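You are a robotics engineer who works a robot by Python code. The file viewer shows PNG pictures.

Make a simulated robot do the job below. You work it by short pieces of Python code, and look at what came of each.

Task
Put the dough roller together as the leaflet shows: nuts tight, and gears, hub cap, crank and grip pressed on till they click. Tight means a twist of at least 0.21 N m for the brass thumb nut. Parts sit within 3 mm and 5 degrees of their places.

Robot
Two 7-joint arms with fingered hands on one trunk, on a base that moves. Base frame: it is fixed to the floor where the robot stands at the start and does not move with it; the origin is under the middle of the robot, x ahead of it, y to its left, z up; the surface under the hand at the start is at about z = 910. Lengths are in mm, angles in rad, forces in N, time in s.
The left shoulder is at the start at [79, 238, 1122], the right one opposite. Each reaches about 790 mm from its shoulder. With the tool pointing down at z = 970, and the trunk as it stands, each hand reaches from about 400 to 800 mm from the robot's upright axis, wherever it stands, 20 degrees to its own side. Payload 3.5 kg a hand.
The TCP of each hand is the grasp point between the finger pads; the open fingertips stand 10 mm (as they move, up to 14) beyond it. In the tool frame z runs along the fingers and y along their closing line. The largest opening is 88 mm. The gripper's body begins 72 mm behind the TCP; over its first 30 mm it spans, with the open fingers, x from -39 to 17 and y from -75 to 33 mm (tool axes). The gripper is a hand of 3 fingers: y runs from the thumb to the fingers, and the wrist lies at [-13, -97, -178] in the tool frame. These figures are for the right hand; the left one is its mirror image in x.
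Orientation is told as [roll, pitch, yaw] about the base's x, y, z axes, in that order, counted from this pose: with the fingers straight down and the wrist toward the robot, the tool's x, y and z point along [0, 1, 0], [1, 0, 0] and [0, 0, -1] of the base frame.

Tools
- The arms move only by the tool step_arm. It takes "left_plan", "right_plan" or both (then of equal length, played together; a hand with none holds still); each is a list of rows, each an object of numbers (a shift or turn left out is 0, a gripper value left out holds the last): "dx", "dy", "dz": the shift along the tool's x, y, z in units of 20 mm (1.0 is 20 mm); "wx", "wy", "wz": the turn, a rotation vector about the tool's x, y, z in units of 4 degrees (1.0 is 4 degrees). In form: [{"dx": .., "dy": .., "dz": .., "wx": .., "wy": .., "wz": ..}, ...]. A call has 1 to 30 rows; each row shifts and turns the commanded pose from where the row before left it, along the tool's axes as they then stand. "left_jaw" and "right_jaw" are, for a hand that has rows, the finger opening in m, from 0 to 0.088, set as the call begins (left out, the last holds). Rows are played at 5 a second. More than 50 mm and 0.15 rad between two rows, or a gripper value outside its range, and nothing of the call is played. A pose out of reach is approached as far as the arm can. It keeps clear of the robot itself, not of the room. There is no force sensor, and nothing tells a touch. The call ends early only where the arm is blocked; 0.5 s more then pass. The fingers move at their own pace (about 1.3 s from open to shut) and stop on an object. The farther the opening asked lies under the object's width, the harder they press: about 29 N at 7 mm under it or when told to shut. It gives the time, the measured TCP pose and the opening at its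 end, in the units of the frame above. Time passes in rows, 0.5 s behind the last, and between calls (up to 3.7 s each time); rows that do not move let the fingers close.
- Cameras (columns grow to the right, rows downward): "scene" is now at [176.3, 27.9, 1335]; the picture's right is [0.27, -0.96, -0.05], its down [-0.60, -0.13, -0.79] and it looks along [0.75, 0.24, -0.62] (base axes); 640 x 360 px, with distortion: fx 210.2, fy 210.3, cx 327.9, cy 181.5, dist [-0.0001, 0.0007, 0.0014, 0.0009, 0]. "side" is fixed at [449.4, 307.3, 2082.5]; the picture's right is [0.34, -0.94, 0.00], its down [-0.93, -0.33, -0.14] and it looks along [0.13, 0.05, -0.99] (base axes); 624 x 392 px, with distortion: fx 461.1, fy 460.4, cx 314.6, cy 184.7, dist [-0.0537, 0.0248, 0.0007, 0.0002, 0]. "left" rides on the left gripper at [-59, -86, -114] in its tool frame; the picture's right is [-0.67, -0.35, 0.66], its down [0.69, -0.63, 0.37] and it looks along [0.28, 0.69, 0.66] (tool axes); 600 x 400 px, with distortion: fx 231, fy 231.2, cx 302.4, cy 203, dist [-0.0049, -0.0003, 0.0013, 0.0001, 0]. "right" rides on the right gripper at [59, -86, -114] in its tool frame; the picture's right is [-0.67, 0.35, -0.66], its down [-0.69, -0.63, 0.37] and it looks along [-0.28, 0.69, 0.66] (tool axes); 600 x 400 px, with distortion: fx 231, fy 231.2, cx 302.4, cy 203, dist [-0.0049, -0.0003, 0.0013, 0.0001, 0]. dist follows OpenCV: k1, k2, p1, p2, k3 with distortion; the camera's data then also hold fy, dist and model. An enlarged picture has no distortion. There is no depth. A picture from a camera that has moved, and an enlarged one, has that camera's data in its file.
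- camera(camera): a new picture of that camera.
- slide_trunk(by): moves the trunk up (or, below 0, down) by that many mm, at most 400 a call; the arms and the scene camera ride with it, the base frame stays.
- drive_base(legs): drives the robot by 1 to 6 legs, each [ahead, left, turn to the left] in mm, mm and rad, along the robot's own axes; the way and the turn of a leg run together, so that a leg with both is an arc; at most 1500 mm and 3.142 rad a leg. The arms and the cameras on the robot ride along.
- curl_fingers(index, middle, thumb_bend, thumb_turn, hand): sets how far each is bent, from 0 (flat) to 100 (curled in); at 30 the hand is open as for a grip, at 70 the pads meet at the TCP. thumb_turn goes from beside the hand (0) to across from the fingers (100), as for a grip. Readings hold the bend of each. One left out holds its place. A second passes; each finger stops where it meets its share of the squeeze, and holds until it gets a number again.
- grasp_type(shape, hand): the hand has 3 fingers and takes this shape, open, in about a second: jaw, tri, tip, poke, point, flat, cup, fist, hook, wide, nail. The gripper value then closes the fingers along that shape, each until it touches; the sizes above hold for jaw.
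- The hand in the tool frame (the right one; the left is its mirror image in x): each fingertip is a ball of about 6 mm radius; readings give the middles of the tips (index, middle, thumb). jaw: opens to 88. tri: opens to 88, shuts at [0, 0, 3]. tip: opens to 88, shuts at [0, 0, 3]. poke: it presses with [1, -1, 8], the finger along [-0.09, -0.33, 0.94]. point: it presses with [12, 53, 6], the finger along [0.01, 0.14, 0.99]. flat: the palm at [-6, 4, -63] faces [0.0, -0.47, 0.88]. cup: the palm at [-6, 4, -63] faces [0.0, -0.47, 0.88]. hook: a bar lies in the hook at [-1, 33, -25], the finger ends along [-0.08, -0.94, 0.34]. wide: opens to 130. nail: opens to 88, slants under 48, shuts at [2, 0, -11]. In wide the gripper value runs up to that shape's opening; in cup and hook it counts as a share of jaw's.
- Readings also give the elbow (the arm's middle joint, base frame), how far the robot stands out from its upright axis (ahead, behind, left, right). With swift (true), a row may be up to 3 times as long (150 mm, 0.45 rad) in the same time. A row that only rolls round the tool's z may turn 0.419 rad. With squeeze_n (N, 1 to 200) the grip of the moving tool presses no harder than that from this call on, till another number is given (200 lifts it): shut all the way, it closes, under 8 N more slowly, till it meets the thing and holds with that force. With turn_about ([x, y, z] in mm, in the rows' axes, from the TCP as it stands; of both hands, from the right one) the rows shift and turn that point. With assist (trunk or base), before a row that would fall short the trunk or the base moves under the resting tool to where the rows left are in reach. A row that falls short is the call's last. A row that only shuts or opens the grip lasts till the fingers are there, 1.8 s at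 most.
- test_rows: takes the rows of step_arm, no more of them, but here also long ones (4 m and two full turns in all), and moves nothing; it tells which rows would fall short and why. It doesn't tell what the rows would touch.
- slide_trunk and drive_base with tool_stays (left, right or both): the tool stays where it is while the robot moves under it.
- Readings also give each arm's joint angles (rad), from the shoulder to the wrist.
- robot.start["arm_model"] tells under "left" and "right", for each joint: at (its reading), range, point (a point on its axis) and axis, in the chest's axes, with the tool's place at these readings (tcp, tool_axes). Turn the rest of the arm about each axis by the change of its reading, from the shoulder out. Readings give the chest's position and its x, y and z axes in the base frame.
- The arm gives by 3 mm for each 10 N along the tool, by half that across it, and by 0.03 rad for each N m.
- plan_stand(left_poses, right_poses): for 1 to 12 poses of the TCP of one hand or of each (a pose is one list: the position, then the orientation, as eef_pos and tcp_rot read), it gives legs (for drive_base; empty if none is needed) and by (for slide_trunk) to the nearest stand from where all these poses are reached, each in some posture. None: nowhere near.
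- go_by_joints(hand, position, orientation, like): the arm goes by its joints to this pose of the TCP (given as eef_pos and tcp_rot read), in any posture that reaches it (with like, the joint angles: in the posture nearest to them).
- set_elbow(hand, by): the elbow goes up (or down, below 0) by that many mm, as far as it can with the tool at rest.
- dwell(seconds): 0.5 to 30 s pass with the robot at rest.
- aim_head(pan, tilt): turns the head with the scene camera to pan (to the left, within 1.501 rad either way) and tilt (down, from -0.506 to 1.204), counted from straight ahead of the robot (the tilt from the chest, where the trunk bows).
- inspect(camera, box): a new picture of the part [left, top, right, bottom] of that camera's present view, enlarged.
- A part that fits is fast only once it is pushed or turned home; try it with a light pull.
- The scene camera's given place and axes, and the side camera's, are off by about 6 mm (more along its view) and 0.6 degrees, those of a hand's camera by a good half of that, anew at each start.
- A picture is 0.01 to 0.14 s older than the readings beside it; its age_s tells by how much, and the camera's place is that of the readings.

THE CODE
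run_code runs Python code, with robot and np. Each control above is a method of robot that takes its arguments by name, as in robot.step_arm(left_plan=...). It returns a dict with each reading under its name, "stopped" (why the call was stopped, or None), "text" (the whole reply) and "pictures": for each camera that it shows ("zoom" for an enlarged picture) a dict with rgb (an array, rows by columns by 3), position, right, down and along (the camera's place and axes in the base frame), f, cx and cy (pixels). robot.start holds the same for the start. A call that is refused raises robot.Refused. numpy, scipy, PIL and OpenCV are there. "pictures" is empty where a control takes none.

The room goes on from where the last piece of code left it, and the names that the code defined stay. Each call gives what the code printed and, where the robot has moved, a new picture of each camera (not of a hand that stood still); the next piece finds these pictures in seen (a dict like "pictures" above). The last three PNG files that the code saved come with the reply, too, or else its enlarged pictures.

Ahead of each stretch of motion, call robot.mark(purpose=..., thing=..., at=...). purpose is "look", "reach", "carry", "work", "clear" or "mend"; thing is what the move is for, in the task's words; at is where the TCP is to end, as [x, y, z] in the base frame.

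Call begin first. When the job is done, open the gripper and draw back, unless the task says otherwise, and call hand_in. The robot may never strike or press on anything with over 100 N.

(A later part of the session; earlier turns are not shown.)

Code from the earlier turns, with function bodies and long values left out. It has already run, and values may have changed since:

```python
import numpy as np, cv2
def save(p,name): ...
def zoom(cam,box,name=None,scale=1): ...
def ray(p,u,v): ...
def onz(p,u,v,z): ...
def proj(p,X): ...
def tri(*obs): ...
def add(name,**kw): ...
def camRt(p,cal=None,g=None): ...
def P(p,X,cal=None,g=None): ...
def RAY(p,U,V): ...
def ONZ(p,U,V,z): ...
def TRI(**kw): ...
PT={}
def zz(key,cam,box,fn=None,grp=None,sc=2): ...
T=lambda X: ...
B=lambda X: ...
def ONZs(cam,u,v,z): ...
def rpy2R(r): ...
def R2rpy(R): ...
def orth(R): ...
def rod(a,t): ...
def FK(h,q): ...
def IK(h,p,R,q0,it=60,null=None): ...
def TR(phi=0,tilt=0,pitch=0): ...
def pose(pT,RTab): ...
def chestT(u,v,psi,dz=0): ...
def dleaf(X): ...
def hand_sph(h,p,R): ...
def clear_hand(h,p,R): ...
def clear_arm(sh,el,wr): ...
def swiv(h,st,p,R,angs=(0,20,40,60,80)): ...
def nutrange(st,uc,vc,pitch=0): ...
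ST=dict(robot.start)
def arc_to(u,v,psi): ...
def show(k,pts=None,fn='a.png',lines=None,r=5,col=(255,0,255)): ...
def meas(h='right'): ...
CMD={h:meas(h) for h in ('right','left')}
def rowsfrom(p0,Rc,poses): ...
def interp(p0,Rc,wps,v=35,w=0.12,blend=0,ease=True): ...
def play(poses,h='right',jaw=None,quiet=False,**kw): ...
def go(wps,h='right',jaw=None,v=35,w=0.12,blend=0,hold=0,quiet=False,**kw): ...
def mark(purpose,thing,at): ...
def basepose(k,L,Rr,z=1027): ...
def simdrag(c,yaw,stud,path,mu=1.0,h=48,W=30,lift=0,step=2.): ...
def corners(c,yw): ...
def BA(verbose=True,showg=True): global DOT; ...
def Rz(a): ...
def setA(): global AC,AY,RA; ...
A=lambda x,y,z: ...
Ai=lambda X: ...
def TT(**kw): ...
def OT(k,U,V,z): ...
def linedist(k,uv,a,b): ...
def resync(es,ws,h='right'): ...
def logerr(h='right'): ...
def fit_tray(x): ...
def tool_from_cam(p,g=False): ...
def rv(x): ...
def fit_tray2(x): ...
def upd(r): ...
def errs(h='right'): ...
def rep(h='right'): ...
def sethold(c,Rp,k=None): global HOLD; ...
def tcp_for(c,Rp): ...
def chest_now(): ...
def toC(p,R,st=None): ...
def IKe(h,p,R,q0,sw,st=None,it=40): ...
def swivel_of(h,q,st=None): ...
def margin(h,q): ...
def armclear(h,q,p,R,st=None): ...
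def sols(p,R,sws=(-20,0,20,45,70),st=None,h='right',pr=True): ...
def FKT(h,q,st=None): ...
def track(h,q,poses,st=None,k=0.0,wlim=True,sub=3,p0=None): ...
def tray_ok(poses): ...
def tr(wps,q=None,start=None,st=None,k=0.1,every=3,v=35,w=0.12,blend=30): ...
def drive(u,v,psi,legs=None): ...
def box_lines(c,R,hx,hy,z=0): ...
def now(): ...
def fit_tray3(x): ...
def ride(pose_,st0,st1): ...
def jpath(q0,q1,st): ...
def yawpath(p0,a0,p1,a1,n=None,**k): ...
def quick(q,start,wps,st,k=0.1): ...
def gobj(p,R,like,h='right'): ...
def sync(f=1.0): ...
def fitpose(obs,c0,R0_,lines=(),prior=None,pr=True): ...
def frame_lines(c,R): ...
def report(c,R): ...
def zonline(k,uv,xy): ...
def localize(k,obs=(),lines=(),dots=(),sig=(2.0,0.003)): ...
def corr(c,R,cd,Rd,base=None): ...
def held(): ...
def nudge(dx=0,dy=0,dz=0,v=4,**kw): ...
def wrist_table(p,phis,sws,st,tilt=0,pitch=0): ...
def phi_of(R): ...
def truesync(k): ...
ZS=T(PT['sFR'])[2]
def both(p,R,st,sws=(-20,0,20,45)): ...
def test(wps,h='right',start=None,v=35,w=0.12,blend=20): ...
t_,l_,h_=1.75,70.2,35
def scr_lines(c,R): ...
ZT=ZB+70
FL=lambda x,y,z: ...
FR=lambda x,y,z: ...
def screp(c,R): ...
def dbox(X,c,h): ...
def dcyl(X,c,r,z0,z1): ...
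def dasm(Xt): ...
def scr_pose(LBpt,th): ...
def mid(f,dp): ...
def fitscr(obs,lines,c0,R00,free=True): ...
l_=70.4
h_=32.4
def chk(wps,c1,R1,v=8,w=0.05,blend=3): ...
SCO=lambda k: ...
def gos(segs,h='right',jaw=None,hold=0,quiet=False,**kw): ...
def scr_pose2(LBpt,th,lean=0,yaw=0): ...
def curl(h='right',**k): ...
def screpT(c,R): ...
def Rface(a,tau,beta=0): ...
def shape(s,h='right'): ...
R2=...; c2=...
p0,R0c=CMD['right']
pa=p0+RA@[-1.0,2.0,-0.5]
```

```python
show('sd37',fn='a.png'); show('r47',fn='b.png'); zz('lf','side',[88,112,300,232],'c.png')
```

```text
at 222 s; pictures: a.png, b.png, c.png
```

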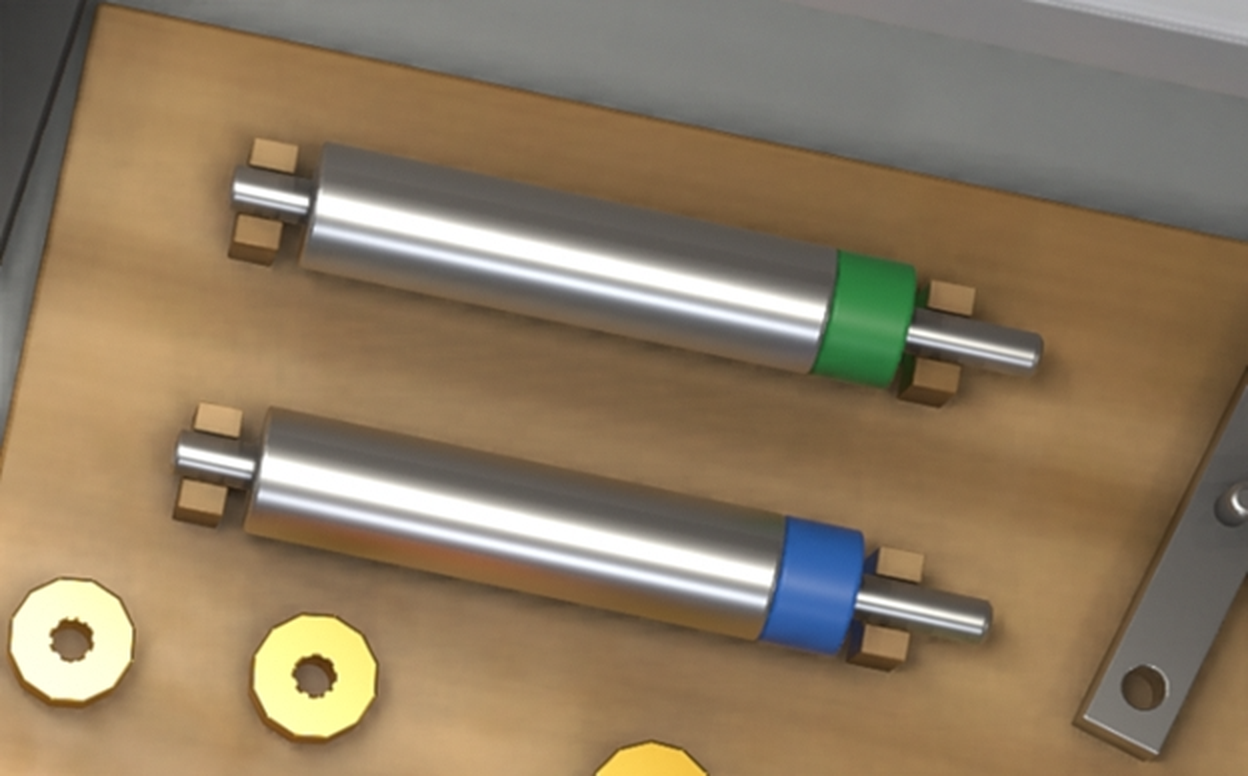

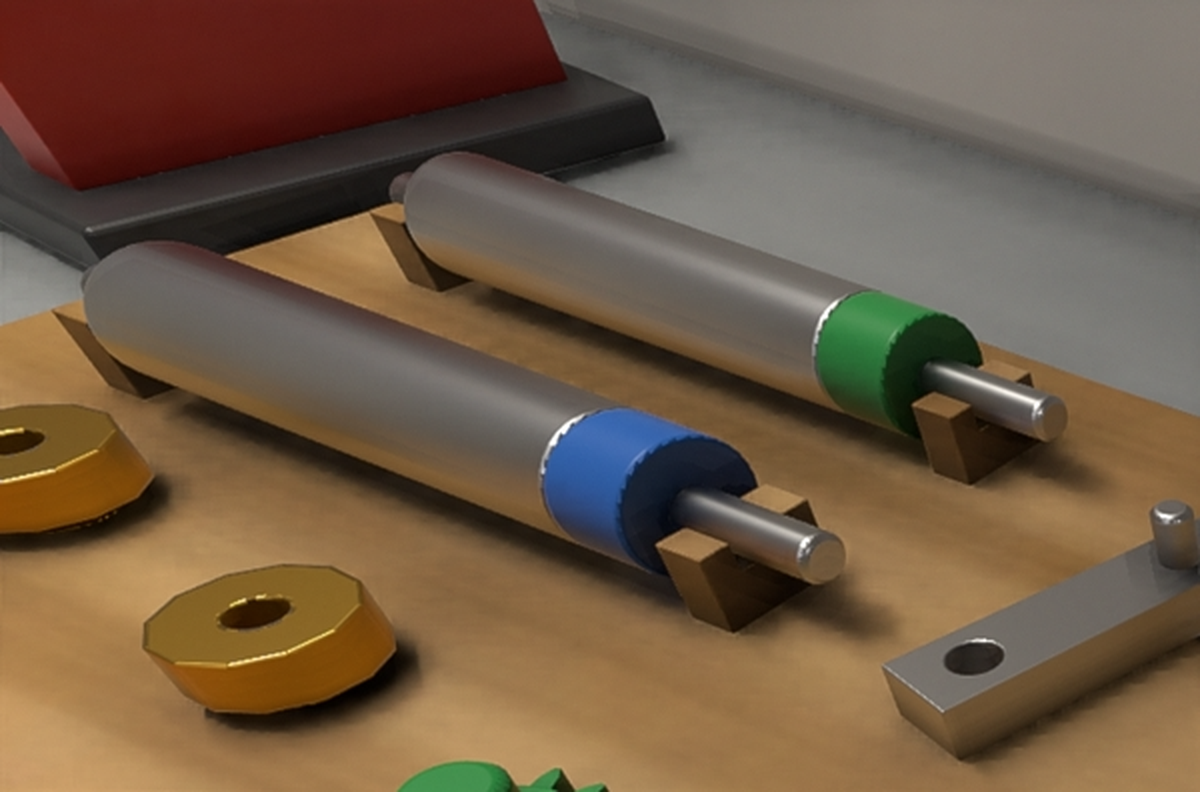

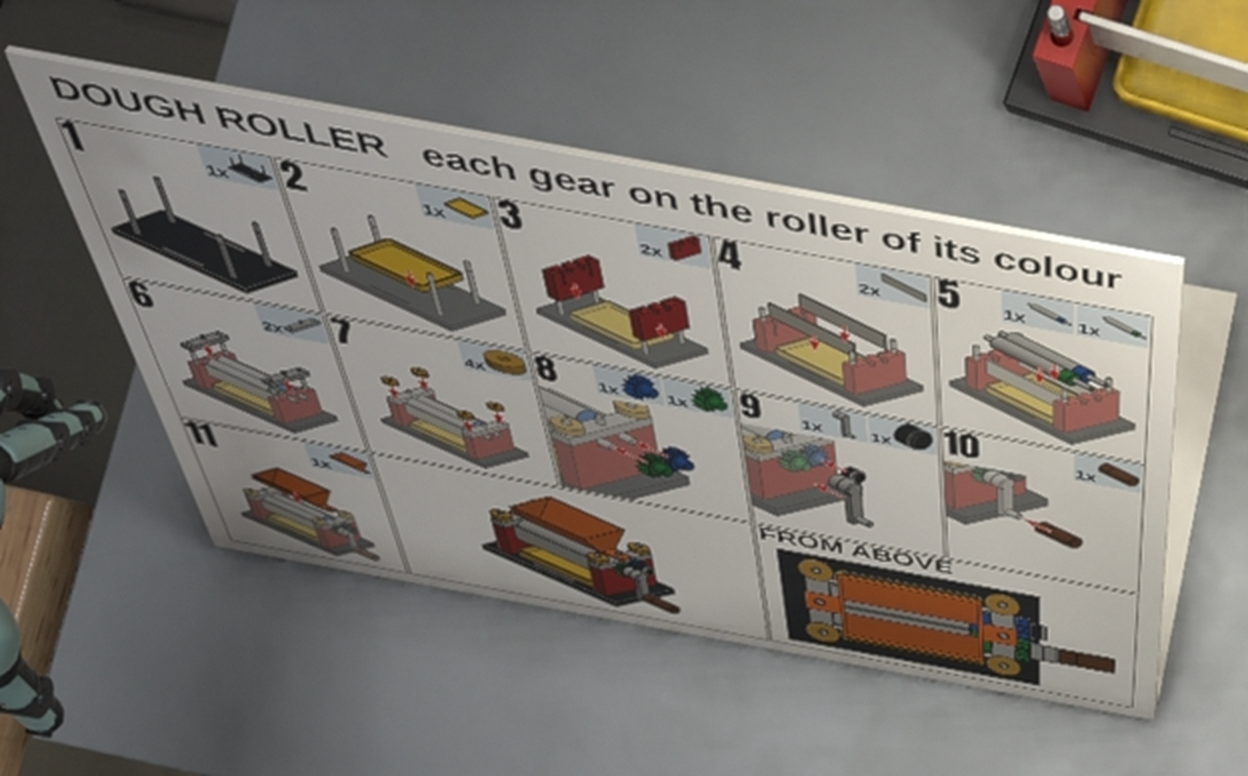

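```python
Eg,e1=TT(sd37=(1038,355),r47=(1050,419)); Eb,e2=TT(sd37=(986,622),r47=(824,558)); print(Eg,e1,Eb,e2)
zr=(Eg[2]+Eb[2])/2
for nm,pts in [('g',[(232,187),(1040,355),(327,143),(300,267),(914,266),(884,385),(838,250),(812,374),(262,168),(253,211)]),('b',[(176,451),(988,622),(272,407),(245,529),(862,532),(836,654),(787,516),(760,639),(960,593),(951,636)])]:
    print(nm,[OT('sd37',*uv,zr).round(1).tolist()[:2] for uv in pts])
print([Ai(OT('sd36',*uv,ZT)).round(1).tolist() for uv in [(209,211),(297,239),(229,158),(317,186),(970,450),(1057,478),(986,396),(1076,421),(1016,308),(1104,334)]])
zz('lf2','side',[225,195,290,230],'a.png'); zz('lf3','side',[245,160,290,190],'b.png')
```

```text
[779.5  30.1 936.4] 0.59 [719.9  30.3 936.3] 0.25
g [[779.9, 207.7], [780.2, 29.3], [793.9, 189.5], [765.6, 189.8], [793.8, 59.6], [766.6, 61.1], [793.8, 76.3], [765.7, 76.8], [785.4, 202.2], [775.6, 202.2]]
b [[720.1, 207.9], [720.2, 29.7], [734.0, 189.6], [706.5, 190.0], [733.8, 59.8], [706.5, 60.4], [733.9, 76.3], [706.2, 77.0], [725.1, 36.8], [715.5, 37.0]]
[[-21.2, 84.1, 997.6], [-21.2, 66.5, 997.6], [-10.2, 83.9, 997.6], [-10.2, 66.3, 997.6], [-20.5, -67.1, 997.6], [-20.6, -84.3, 997.6], [-9.6, -66.7, 997.6], [-9.0, -84.3, 997.6], [8.4, -66.8, 997.6], [8.7, -84.1, 997.6]]
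at 222 s; pictures: a.png, b.png
```

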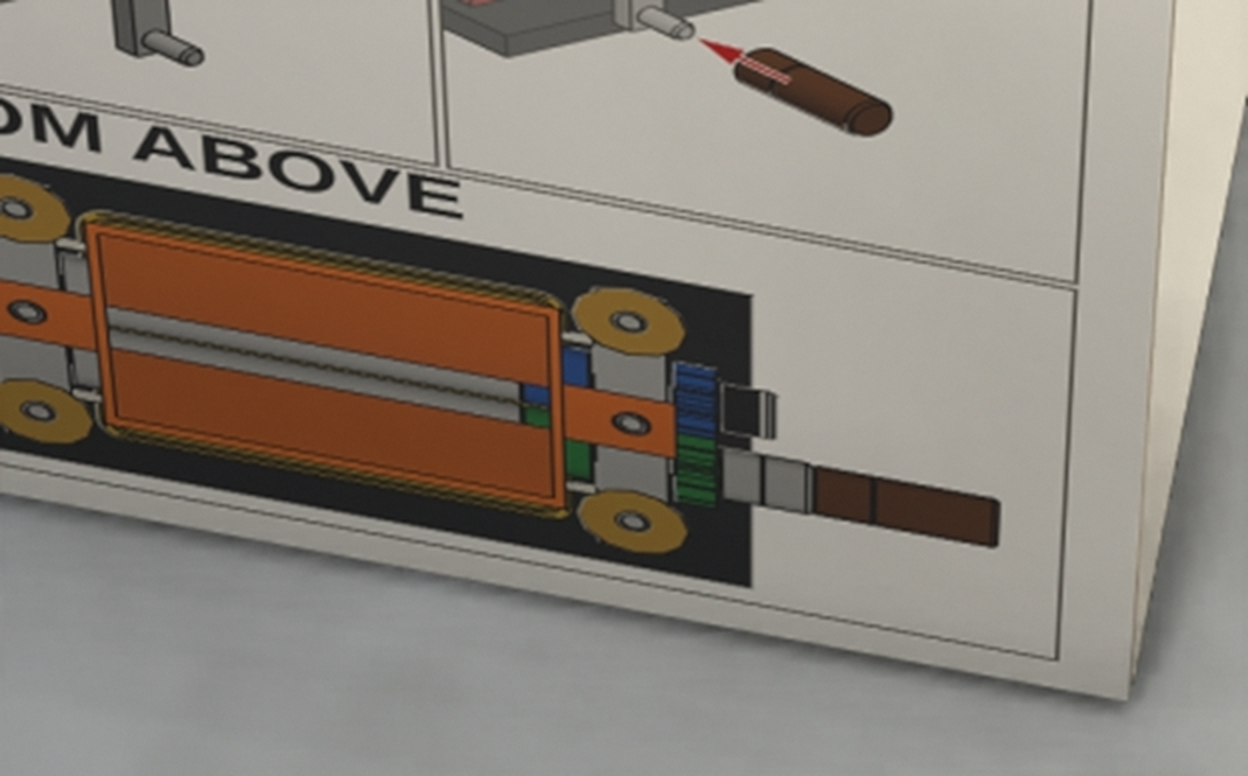

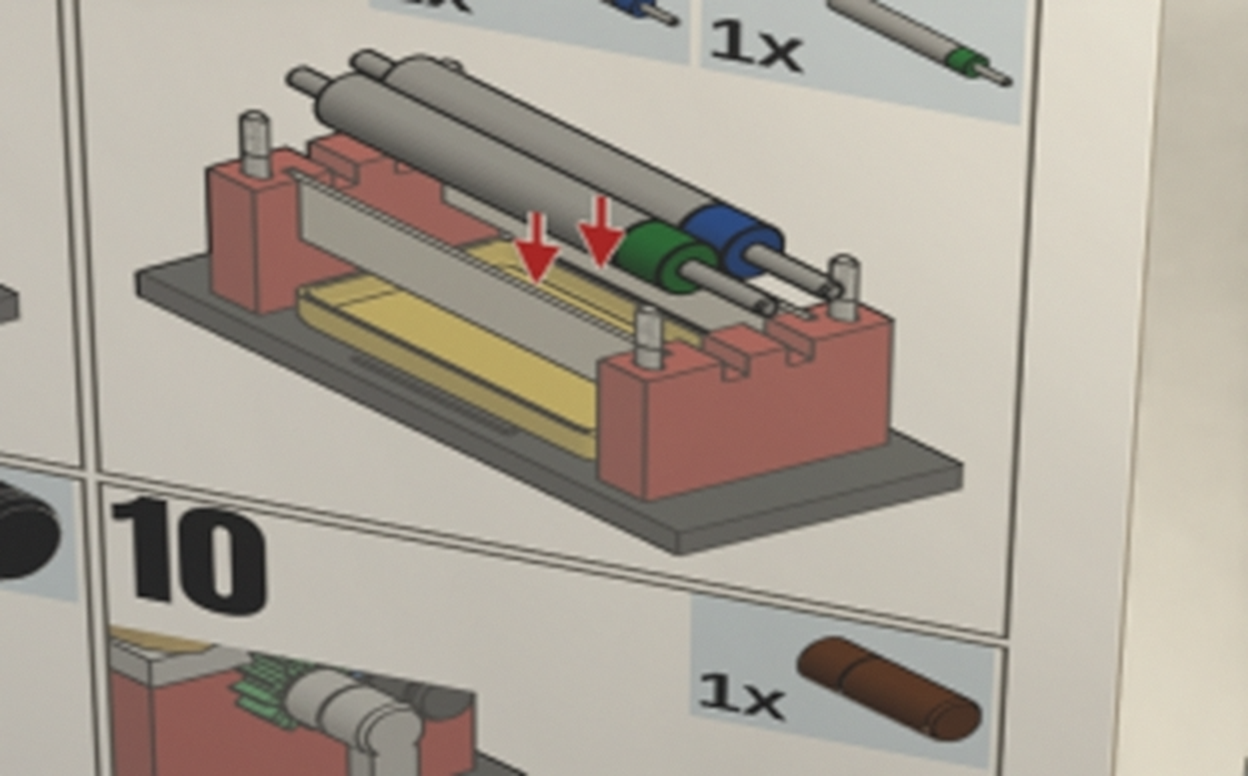

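```python
RGc=np.array([779.8,124.6,936.4]); RBc=np.array([720.1,124.6,936.4]); RR,RL=13.8,64.8
RP=TR(0,20)
def grip_at(c,R,dz=1.0,tip=(-1,-0.5,3.5)): return np.array(c)+[0,0,dz]-R@np.array(tip)
pg=grip_at(RGc,RP)
p0,R0c=CMD['right']
w1=[(p0+[1,-4,24],R0c),(A(-14,-36,1052),R0c),(A(-8,-110,1056),TR(-2,30)),(pg+[0,-6,40],RP)]
test(w1,blend=12); q=tr(w1,blend=12,every=2)
for p,R in interp(*CMD['right'],w1,blend=12,v=28):
    X,r=hand_sph('right',p,R); tips=np.array([p+R@x for x in [(5,27,3),(-9,27,3),(0,-28,2)]]); f2,s2=dasm(X); f3,s3=dasm(tips); print(p.round(0),(np.minimum(f2,s2)-r).min().round(0),(np.minimum(f3,s3)-6).min().round(0),round(clear_hand('right',p,R)))
for gam in (15,22,28):
    Rg=RA@rv([0,gam,0])@RP
    for z in (1025,995):
        p=A(-14.6,0,z)-Rg@[-1,-0.5,3.5]; X,r=hand_sph('right',p,Rg); f2,s2=dasm(X); print(gam,z,(np.minimum(f2,s2)-r).min().round(0),end=' '); both(p,Rg,None,sws=(-25,0))
```

```text
10 rows: every row is in reach | hand clr 22
    k 0.0 e0.00 st0.15 c23 [1.1, 1.1, -0.6, 1.7, 1.5, -1.4, 1.4]
    k 0.1 e0.00 st0.15 c23 [1.1, 1.1, -0.6, 1.7, 1.5, -1.4, 1.4]
    k 0.3 e0.00 st0.15 c23 [1.1, 1.1, -0.6, 1.7, 1.5, -1.4, 1.4]
   0 [ 783.  322. 1012.] [1.25, 0.66, -0.72, 1.62, 1.0, -1.37, 1.89] e 0.0 sw -28 elb [ 536.  -26. 1038.] clr 23
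   2 [ 797.  299. 1053.] [1.34, 0.71, -0.67, 1.55, 1.18, -1.43, 1.79] e 0.0 sw -28 elb [ 542.  -31. 1068.] clr 41
   4 [ 795.  238. 1052.] [1.34, 0.84, -0.64, 1.53, 1.44, -1.53, 1.66] e 0.0 sw -26 elb [ 536.  -67. 1085.] clr 85
   6 [ 788.  185. 1021.] [1.23, 0.95, -0.63, 1.62, 1.46, -1.5, 1.57] e 0.0 sw -24 elb [ 517. -107. 1075.] clr 75
   8 [782. 132. 989.] [1.11, 1.06, -0.61, 1.67, 1.47, -1.45, 1.46] e 0.0 sw -21 elb [ 494. -142. 1068.] clr 68
   9 [780. 118. 981.] [1.08, 1.09, -0.6, 1.68, 1.47, -1.43, 1.43] e 0.0 sw -20 elb [ 488. -151. 1068.] clr 68
   maxerr 0.0 maxstep 0.15 minclr 22
[ 782.  323. 1010.] 14.0 23.0 23
[ 789.  320. 1034.] 18.0 31.0 22
[ 797.  312. 1051.] 28.0 29.0 29
[ 797.  288. 1054.] 29.0 17.0 51
[ 796.  263. 1055.] 39.0 23.0 75
[ 795.  238. 1052.] 53.0 39.0 88
[ 792.  216. 1039.] 65.0 52.0 90
[ 790.  195. 1026.] 82.0 67.0 93
[ 787.  173. 1013.] 100.0 85.0 95
[ 784.  151. 1000.] 116.0 105.0 98
[782. 129. 988.] 135.0 127.0 100
[780. 118. 981.] 145.0 138.0 102
15 1025 48.0      +  -25:[1.7, 0.4, -0.8, 0.9, -2.6, 1.7, -2.5] c56 | 0:[1.8, 0.5, -1.2, 0.9, -2.1, 1.5, -2.4] c56 |
     -  -25:[1.7, 0.4, -0.8, 0.9, 1.6, -1.7, 1.7] c56 | 0:[1.8, 0.5, -1.2, 0.9, 1.8, -1.5, 1.6] c56 |
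15 995 27.0      +  -25:[1.6, 0.4, -0.8, 0.9, -2.6, 1.7, -2.5] c50 | 0:[1.8, 0.5, -1.2, 0.9, -2.2, 1.4, -2.3] c50 |
     -  -25:[1.6, 0.4, -0.8, 0.9, 1.5, -1.7, 1.7] c50 | 0:[1.8, 0.5, -1.2, 0.9, 1.8, -1.4, 1.6] c50 |
22 1025 42.0      +  -25:[1.7, 0.3, -0.8, 0.6, -2.5, 1.7, -2.6] c61 | 0:[1.9, 0.4, -1.2, 0.6, -2.0, 1.6, -2.5] c61 |
     -  -25:[1.7, 0.3, -0.8, 0.6, 1.7, -1.7, 1.6] c61 | 0:[1.9, 0.4, -1.2, 0.6, 2.0, -1.6, 1.5] c61 |
22 995 22.0      +  -25:[1.7, 0.3, -0.8, 0.7, -2.5, 1.7, -2.6] c61 | 0:[1.8, 0.4, -1.3, 0.7, -2.0, 1.5, -2.5] c61 |
     -  -25:[1.7, 0.3, -0.8, 0.7, 1.7, -1.7, 1.6] c61 | 0:[1.8, 0.4, -1.3, 0.7, 2.0, -1.5, 1.5] c61 |
28 1025 38.0      +  -25:- | 0:- |
     -  -25:- | 0:- |
28 995 18.0      +  -25:- | 0:- |
     -  -25:- | 0:- |
at 222 s; pictures: scene, side
```

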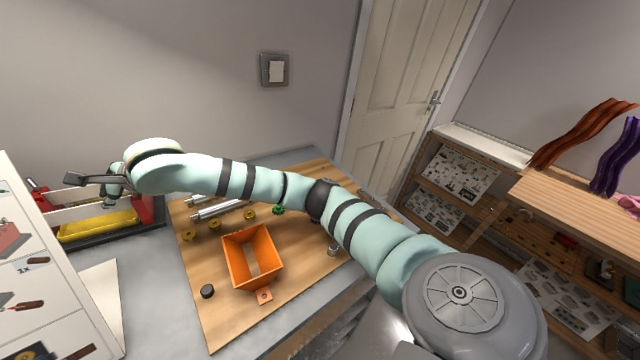

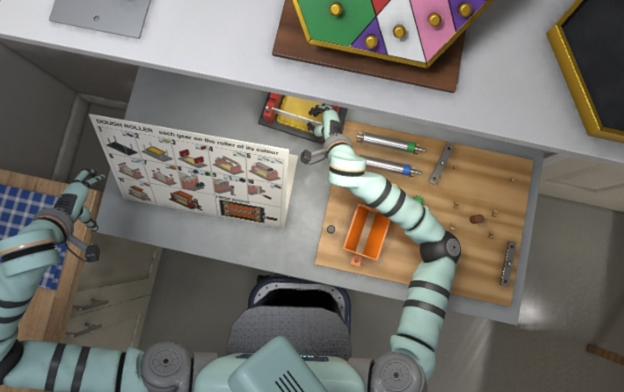

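```python
mark('reach','green roller',pg)
e=np.array([0.5,2.0,0]); w1[-1]=(w1[-1][0]-e,RP)
go(w1,blend=12,v=28,jaw=42,squeeze_n=25)
zz('r76','right',[120,130,420,380],'a.png')
def rol_lines(c,R,L=RL,r=RR):
    th=np.linspace(0,2*np.pi,25); out=[]
    for y,rr in [(L,r),(-L,r),(L+18,4.85),(-L-30.5,4.85)]: out.append([B(c+R@np.array([rr*np.cos(t),y,rr*np.sin(t)])) for t in th])
    out.append([B(c+R@np.array([0,y,0])) for y in (L+18,-L-30.5)]); return out
show('r76',fn='a.png',lines=rol_lines(RGc+[0,0.4,0],np.eye(3))+rol_lines(RBc+[0,0.4,0],np.eye(3)),pts={k:PT[k] for k in ['n1','n2','n3']})
zz('sc49','scene',[15,130,165,230],'b.png'); zz('sd59','side',[255,85,345,145],'c.png')
```

```text
t=224.4 right cmd [779.8 116.3 981. ] err [-0.5 -0.5  1.8] [-0.09, -0.26, -0.24] eeferr [-1.4  0.3  1.5] w 40.5 elb [ 486. -154. 1064.] q [1.07, 1.09, -0.58, 1.71, 1.47, -1.46, 1.44]
at 224 s; pictures: scene, right, side, a.png, b.png, c.png
```

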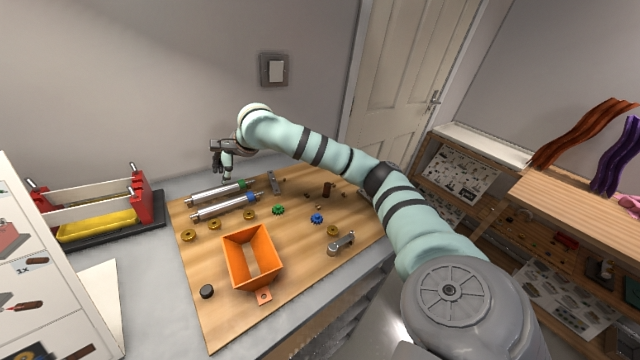

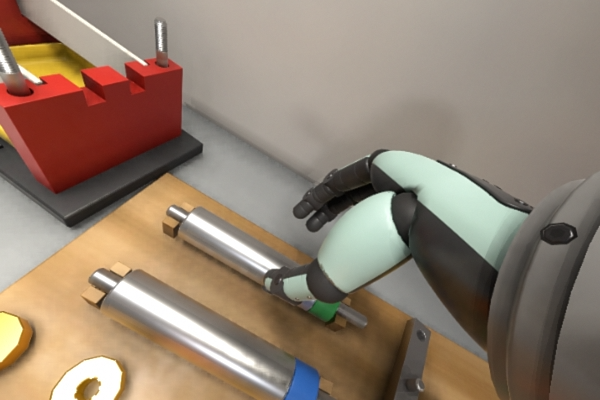

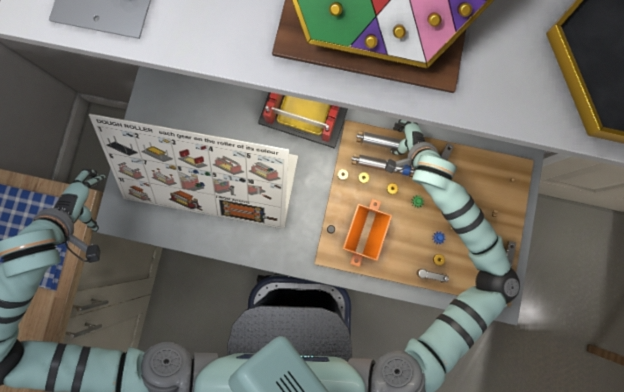

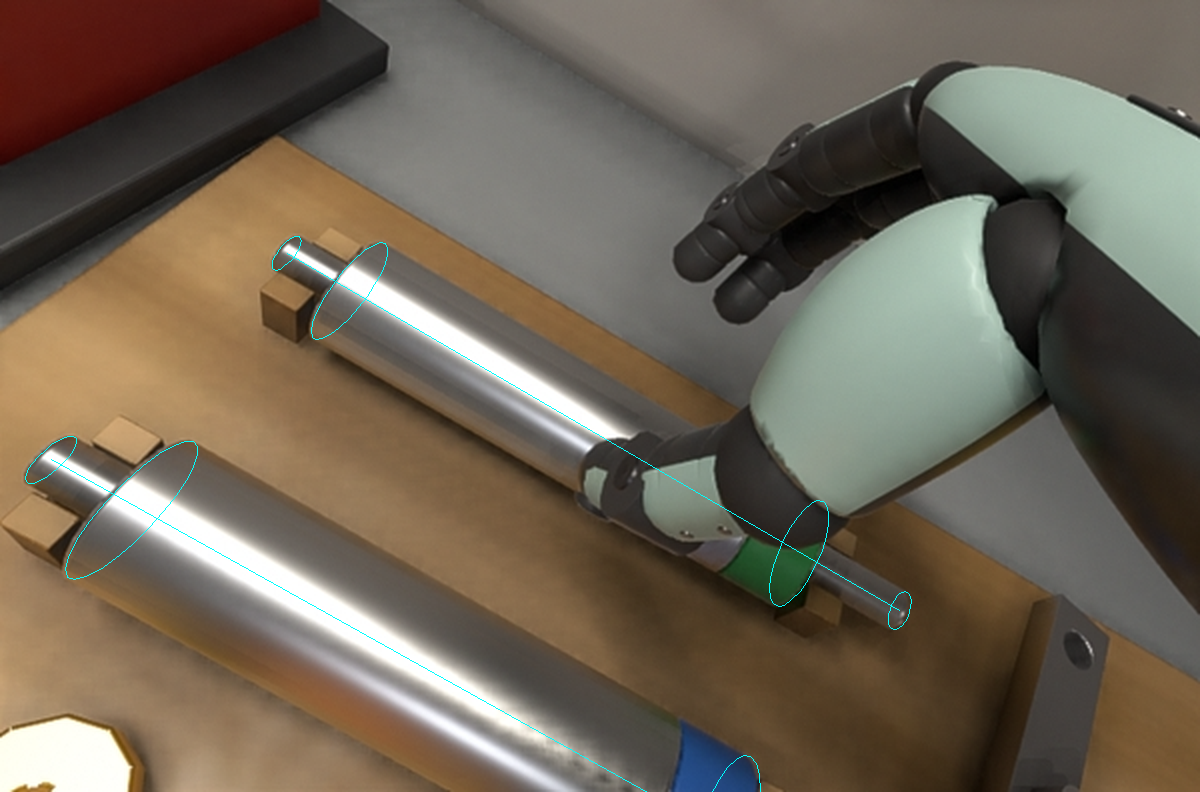

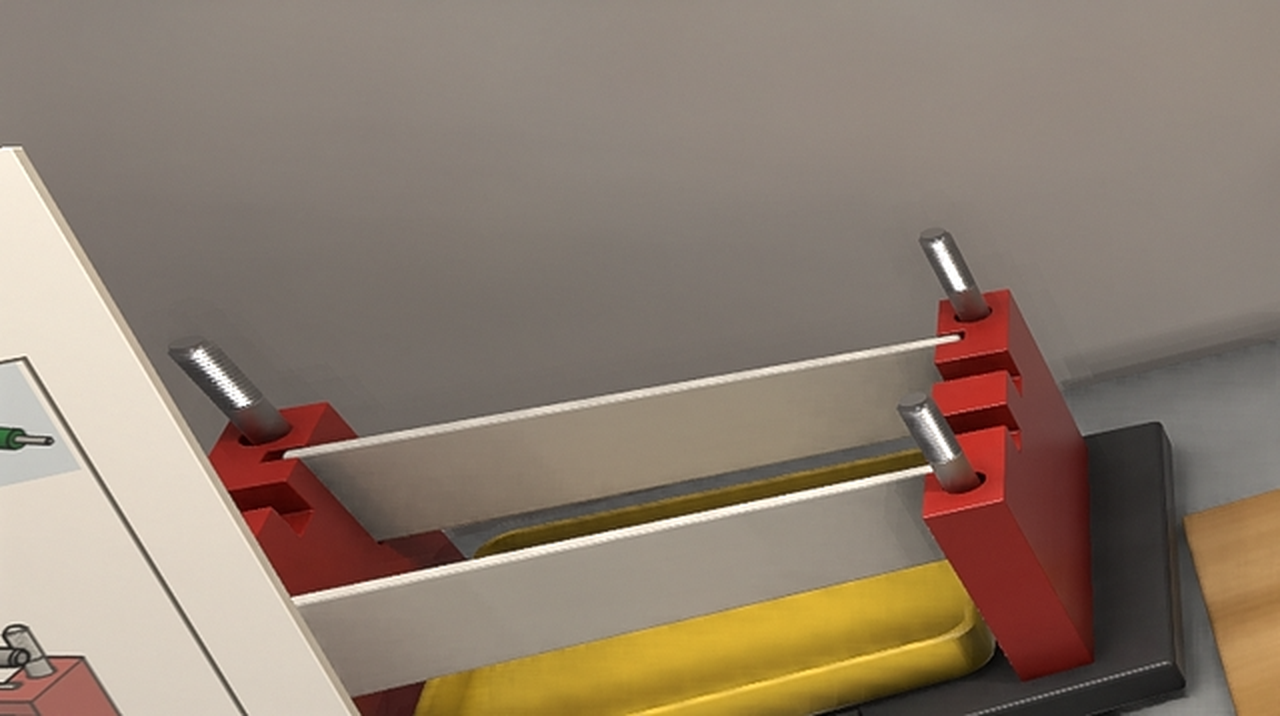

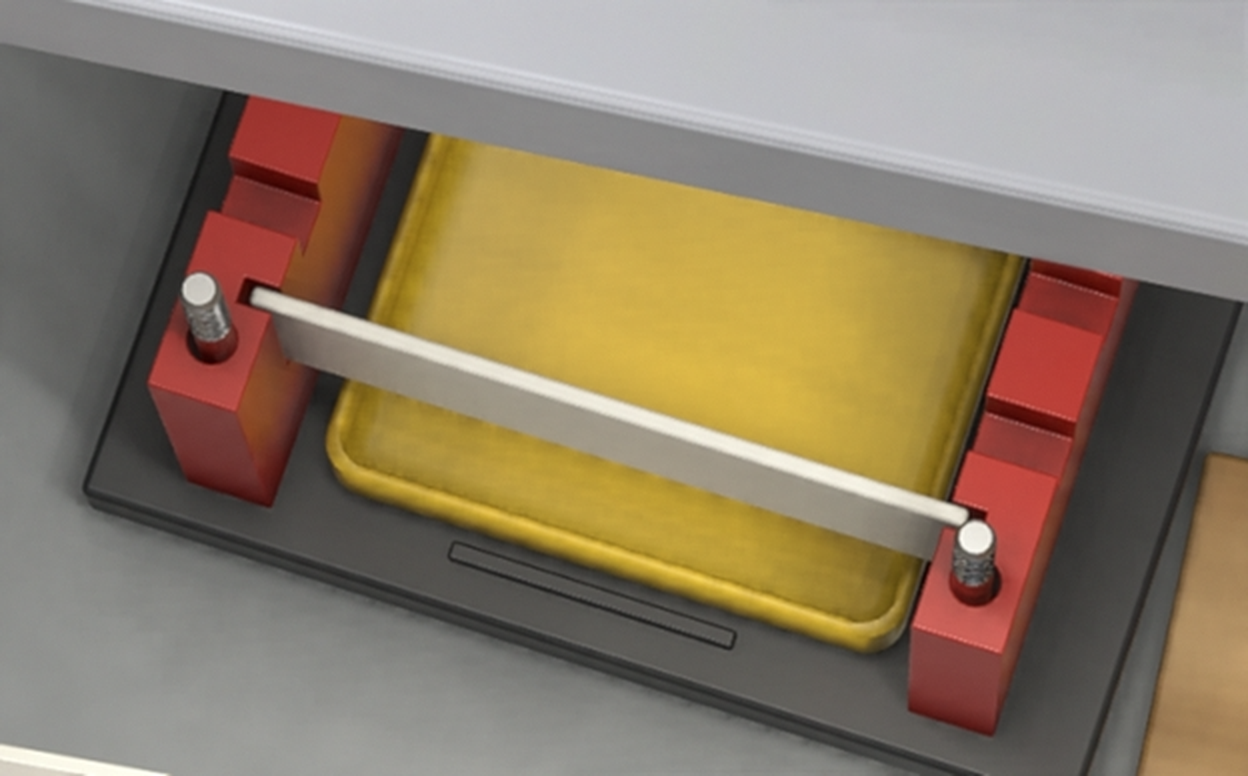

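```python
e=np.array([-0.3,0.3,1.2])
go([(pg-e,RP)],v=14)
go([CMD['right']],jaw=21,hold=1,squeeze_n=25); print(ST['right_fingertips'])
mark('carry','green roller',A(-14.6,0,996))
go([(pg-e+[0,0,30],RP)],v=12); print(ST['right_fingertips'])
zz('r77','right',[100,110,420,380],'a.png'); zz('sd60','side',[345,110,445,180],'b.png'); zz('sc50','scene',[178,150,278,225],'c.png')
```

```text
t=225.6 right cmd [780.6 124.  939.8] err [ 0.2  0.1 -1.6] [-0.03, -0.27, -0.32] eeferr [-2.1 -0.7 -1.3] w 40.5 elb [ 478. -148. 1046.] q [1.0, 1.04, -0.6, 1.7, 1.36, -1.38, 1.43] 
t=227.3 right cmd [780.6 124.  939.8] err [-0.1 -0.8 -0.2] [0.01, -0.23, -0.21] eeferr [-1.7 -1.4 -0.3] w 21.2 elb [ 478. -148. 1046.] q [1.0, 1.04, -0.6, 1.7, 1.36, -1.38, 1.43] 
[[5.7, 17.1, 2.5], [-9.5, 16.0, 3.0], [-0.3, -18.3, 1.7]]
t=228.6 right cmd [780.6 124.  969.8] err [1.2 1.8 1.2] [0.01, -0.25, -0.15] eeferr [ 0.2  2.4 -0.1] w 20.8 elb [ 488. -149. 1060.] q [1.06, 1.06, -0.59, 1.7, 1.44, -1.44, 1.45] 
[[5.0, 16.1, 3.0], [-9.2, 15.8, 2.8], [-0.3, -16.2, 3.6]]
at 229 s; pictures: scene, right, side, a.png, b.png, c.png
```

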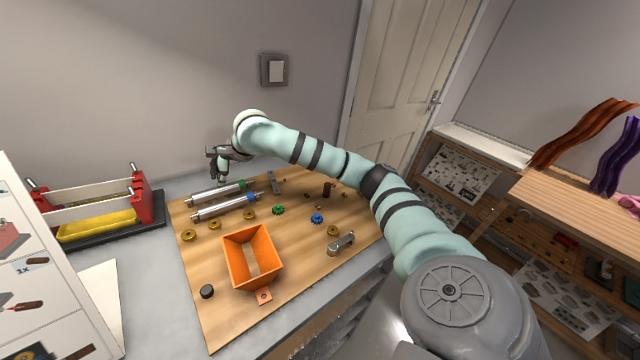

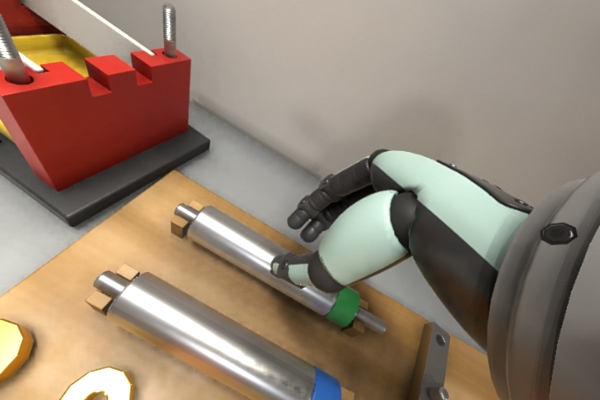

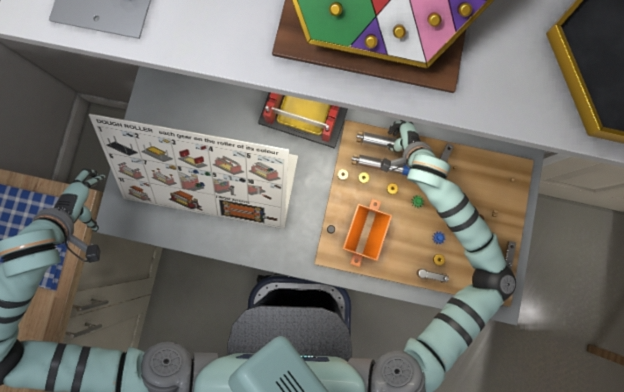

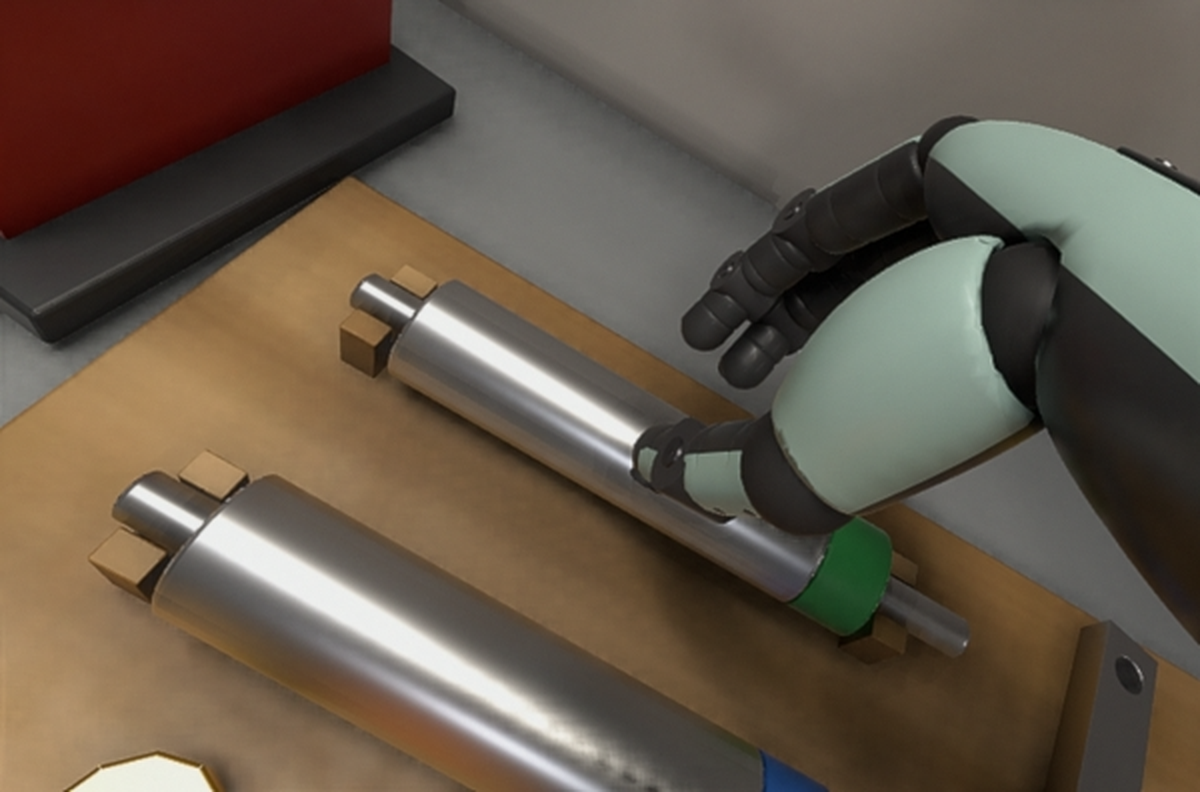

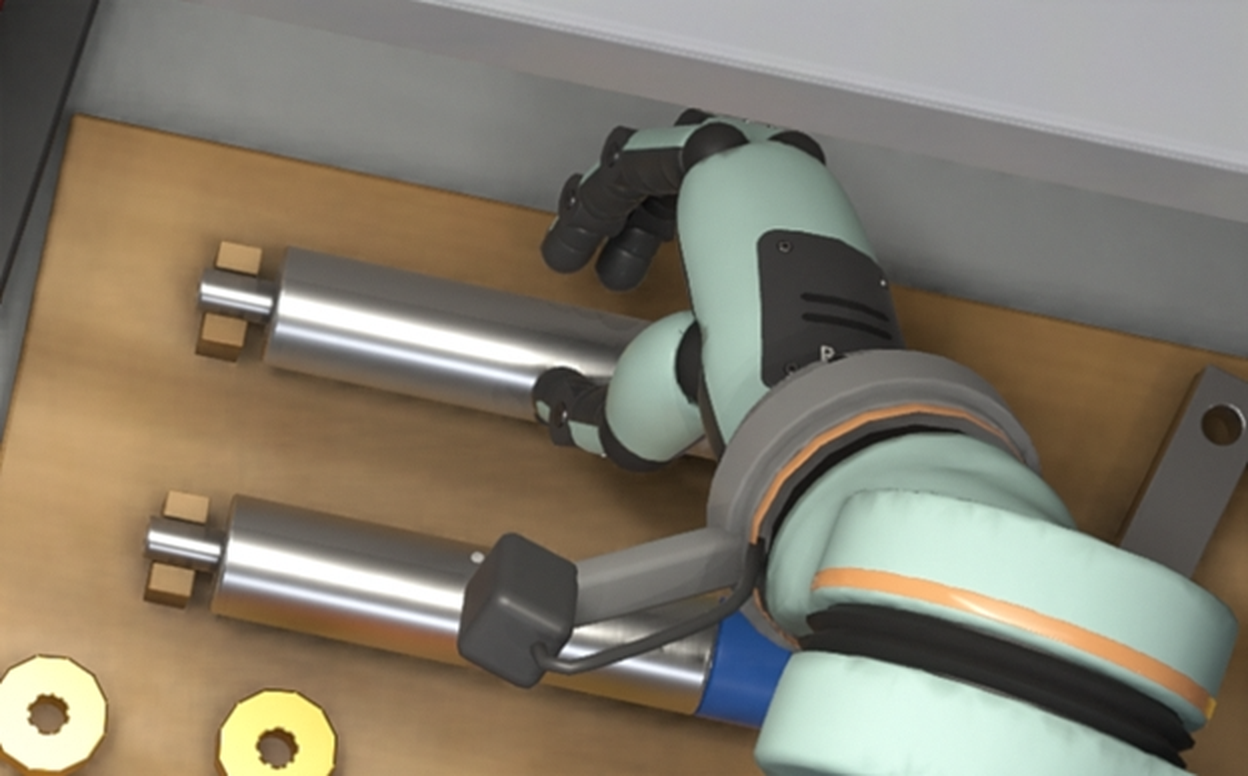

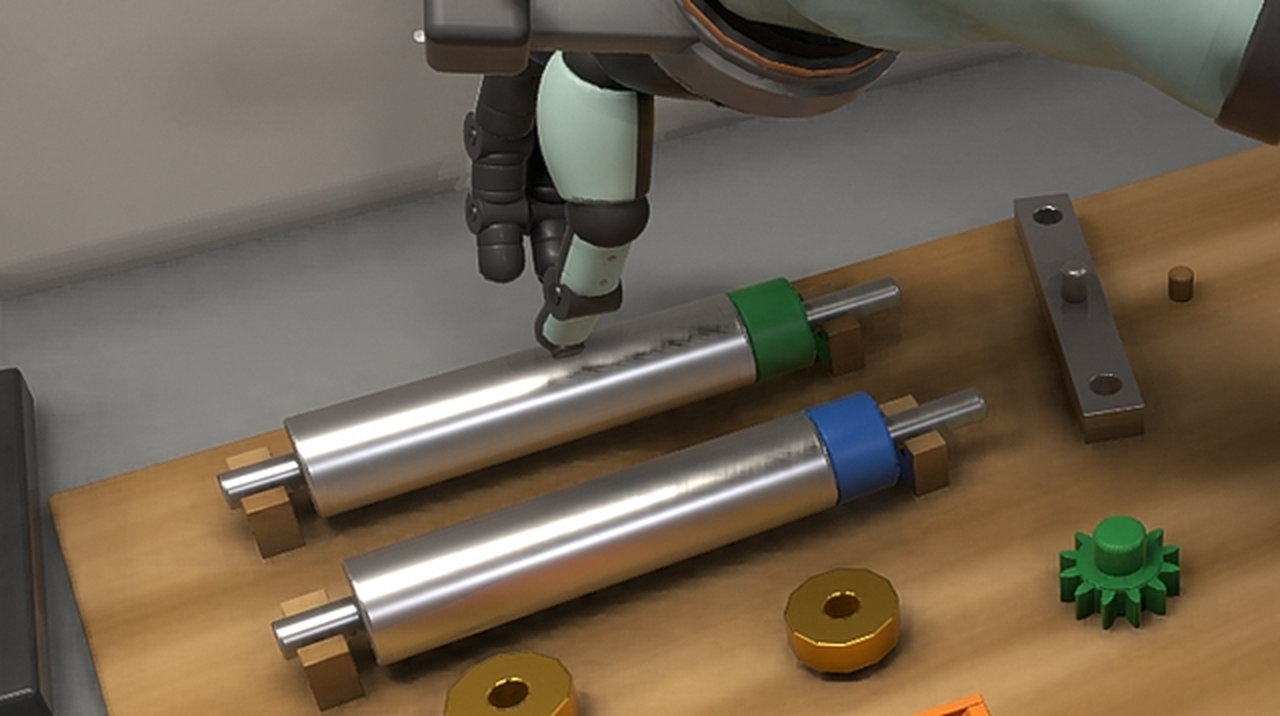

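```python
show('sd60',fn='c.png',lines=rol_lines(RGc+[0,0.4,0],np.eye(3)))
localize('r77',obs=[('r77',(1128,674),T(PT['bAf']))],dots=[('sd60',(478,557))])
print([ (X[0].round(1),X[1]) for X in [TT(sd60=(566,248),sc50=(501,258)),TT(sd60=(560,392),sc50=(561,330))]], tool_from_cam('r77',True)[0]+RP@[5,16,3],tool_from_cam('r77',True)[0]+RP@[0,-16.2,3.6])
mark('mend','green roller',pg)
e=np.array([0,0.2,0.8])
go([CMD['right'],(pg-e+[0,0,22],RP),(pg-e+[0,0,-0.5],RP)],v=9,jaw=42)
go([CMD['right']],jaw=12,hold=1,squeeze_n=28); print(ST['right_fingertips'])
mark('carry','green roller',A(-14.6,0,996))
go([(pg-e+[0,0,30],RP)],v=12); print(ST['right_fingertips'])
zz('r77','right',[100,110,420,380],'a.png'); zz('sd60','side',[345,110,445,180]); zz('sc50','scene',[178,150,278,225],'b.png')
```

```text
loc [-0.3 -1.5 -0.3] [0.0, 0.07, -0.08] res [-0.  0. -0.  0.]
[(array([796.8, 130.1, 972.1]), 0.33), (array([765.4, 124.8, 967.3]), 0.16)] [797.3 130.  969.5] [765.1 125.5 967.3]
t=230.8 right cmd [780.3 124.1 939.7] err [ 0.5  1.7 -0.4] [-0.06, -0.21, -0.23] eeferr [-1.1  0.4  1. ] w 40.9 elb [ 483. -149. 1042.] q [1.0, 1.04, -0.6, 1.7, 1.36, -1.38, 1.44] 
t=232.3 right cmd [780.3 124.1 939.7] err [0.  0.7 0.9] [0.07, -0.23, -0.25] eeferr [-0.5  2.1  0.3] w 17.3 elb [ 482. -151. 1043.] q [1.0, 1.04, -0.6, 1.7, 1.36, -1.38, 1.44] 
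[[6.2, 14.5, 2.8], [-9.3, 16.3, 4.6], [-0.6, -16.9, 2.4]]
t=233.6 right cmd [780.3 124.1 970.2] err [ 0.8  1.7 -1.4] [-0.05, -0.17, -0.09] eeferr [-1.9  1.7 -0.3] w 17.7 elb [ 486. -147. 1059.] q [1.06, 1.07, -0.6, 1.7, 1.44, -1.44, 1.45] 
[[4.8, 16.3, 3.0], [-11.1, 15.8, 4.2], [0.5, -16.4, 2.2]]
at 234 s; pictures: scene, right, side, c.png, a.png, b.png
```

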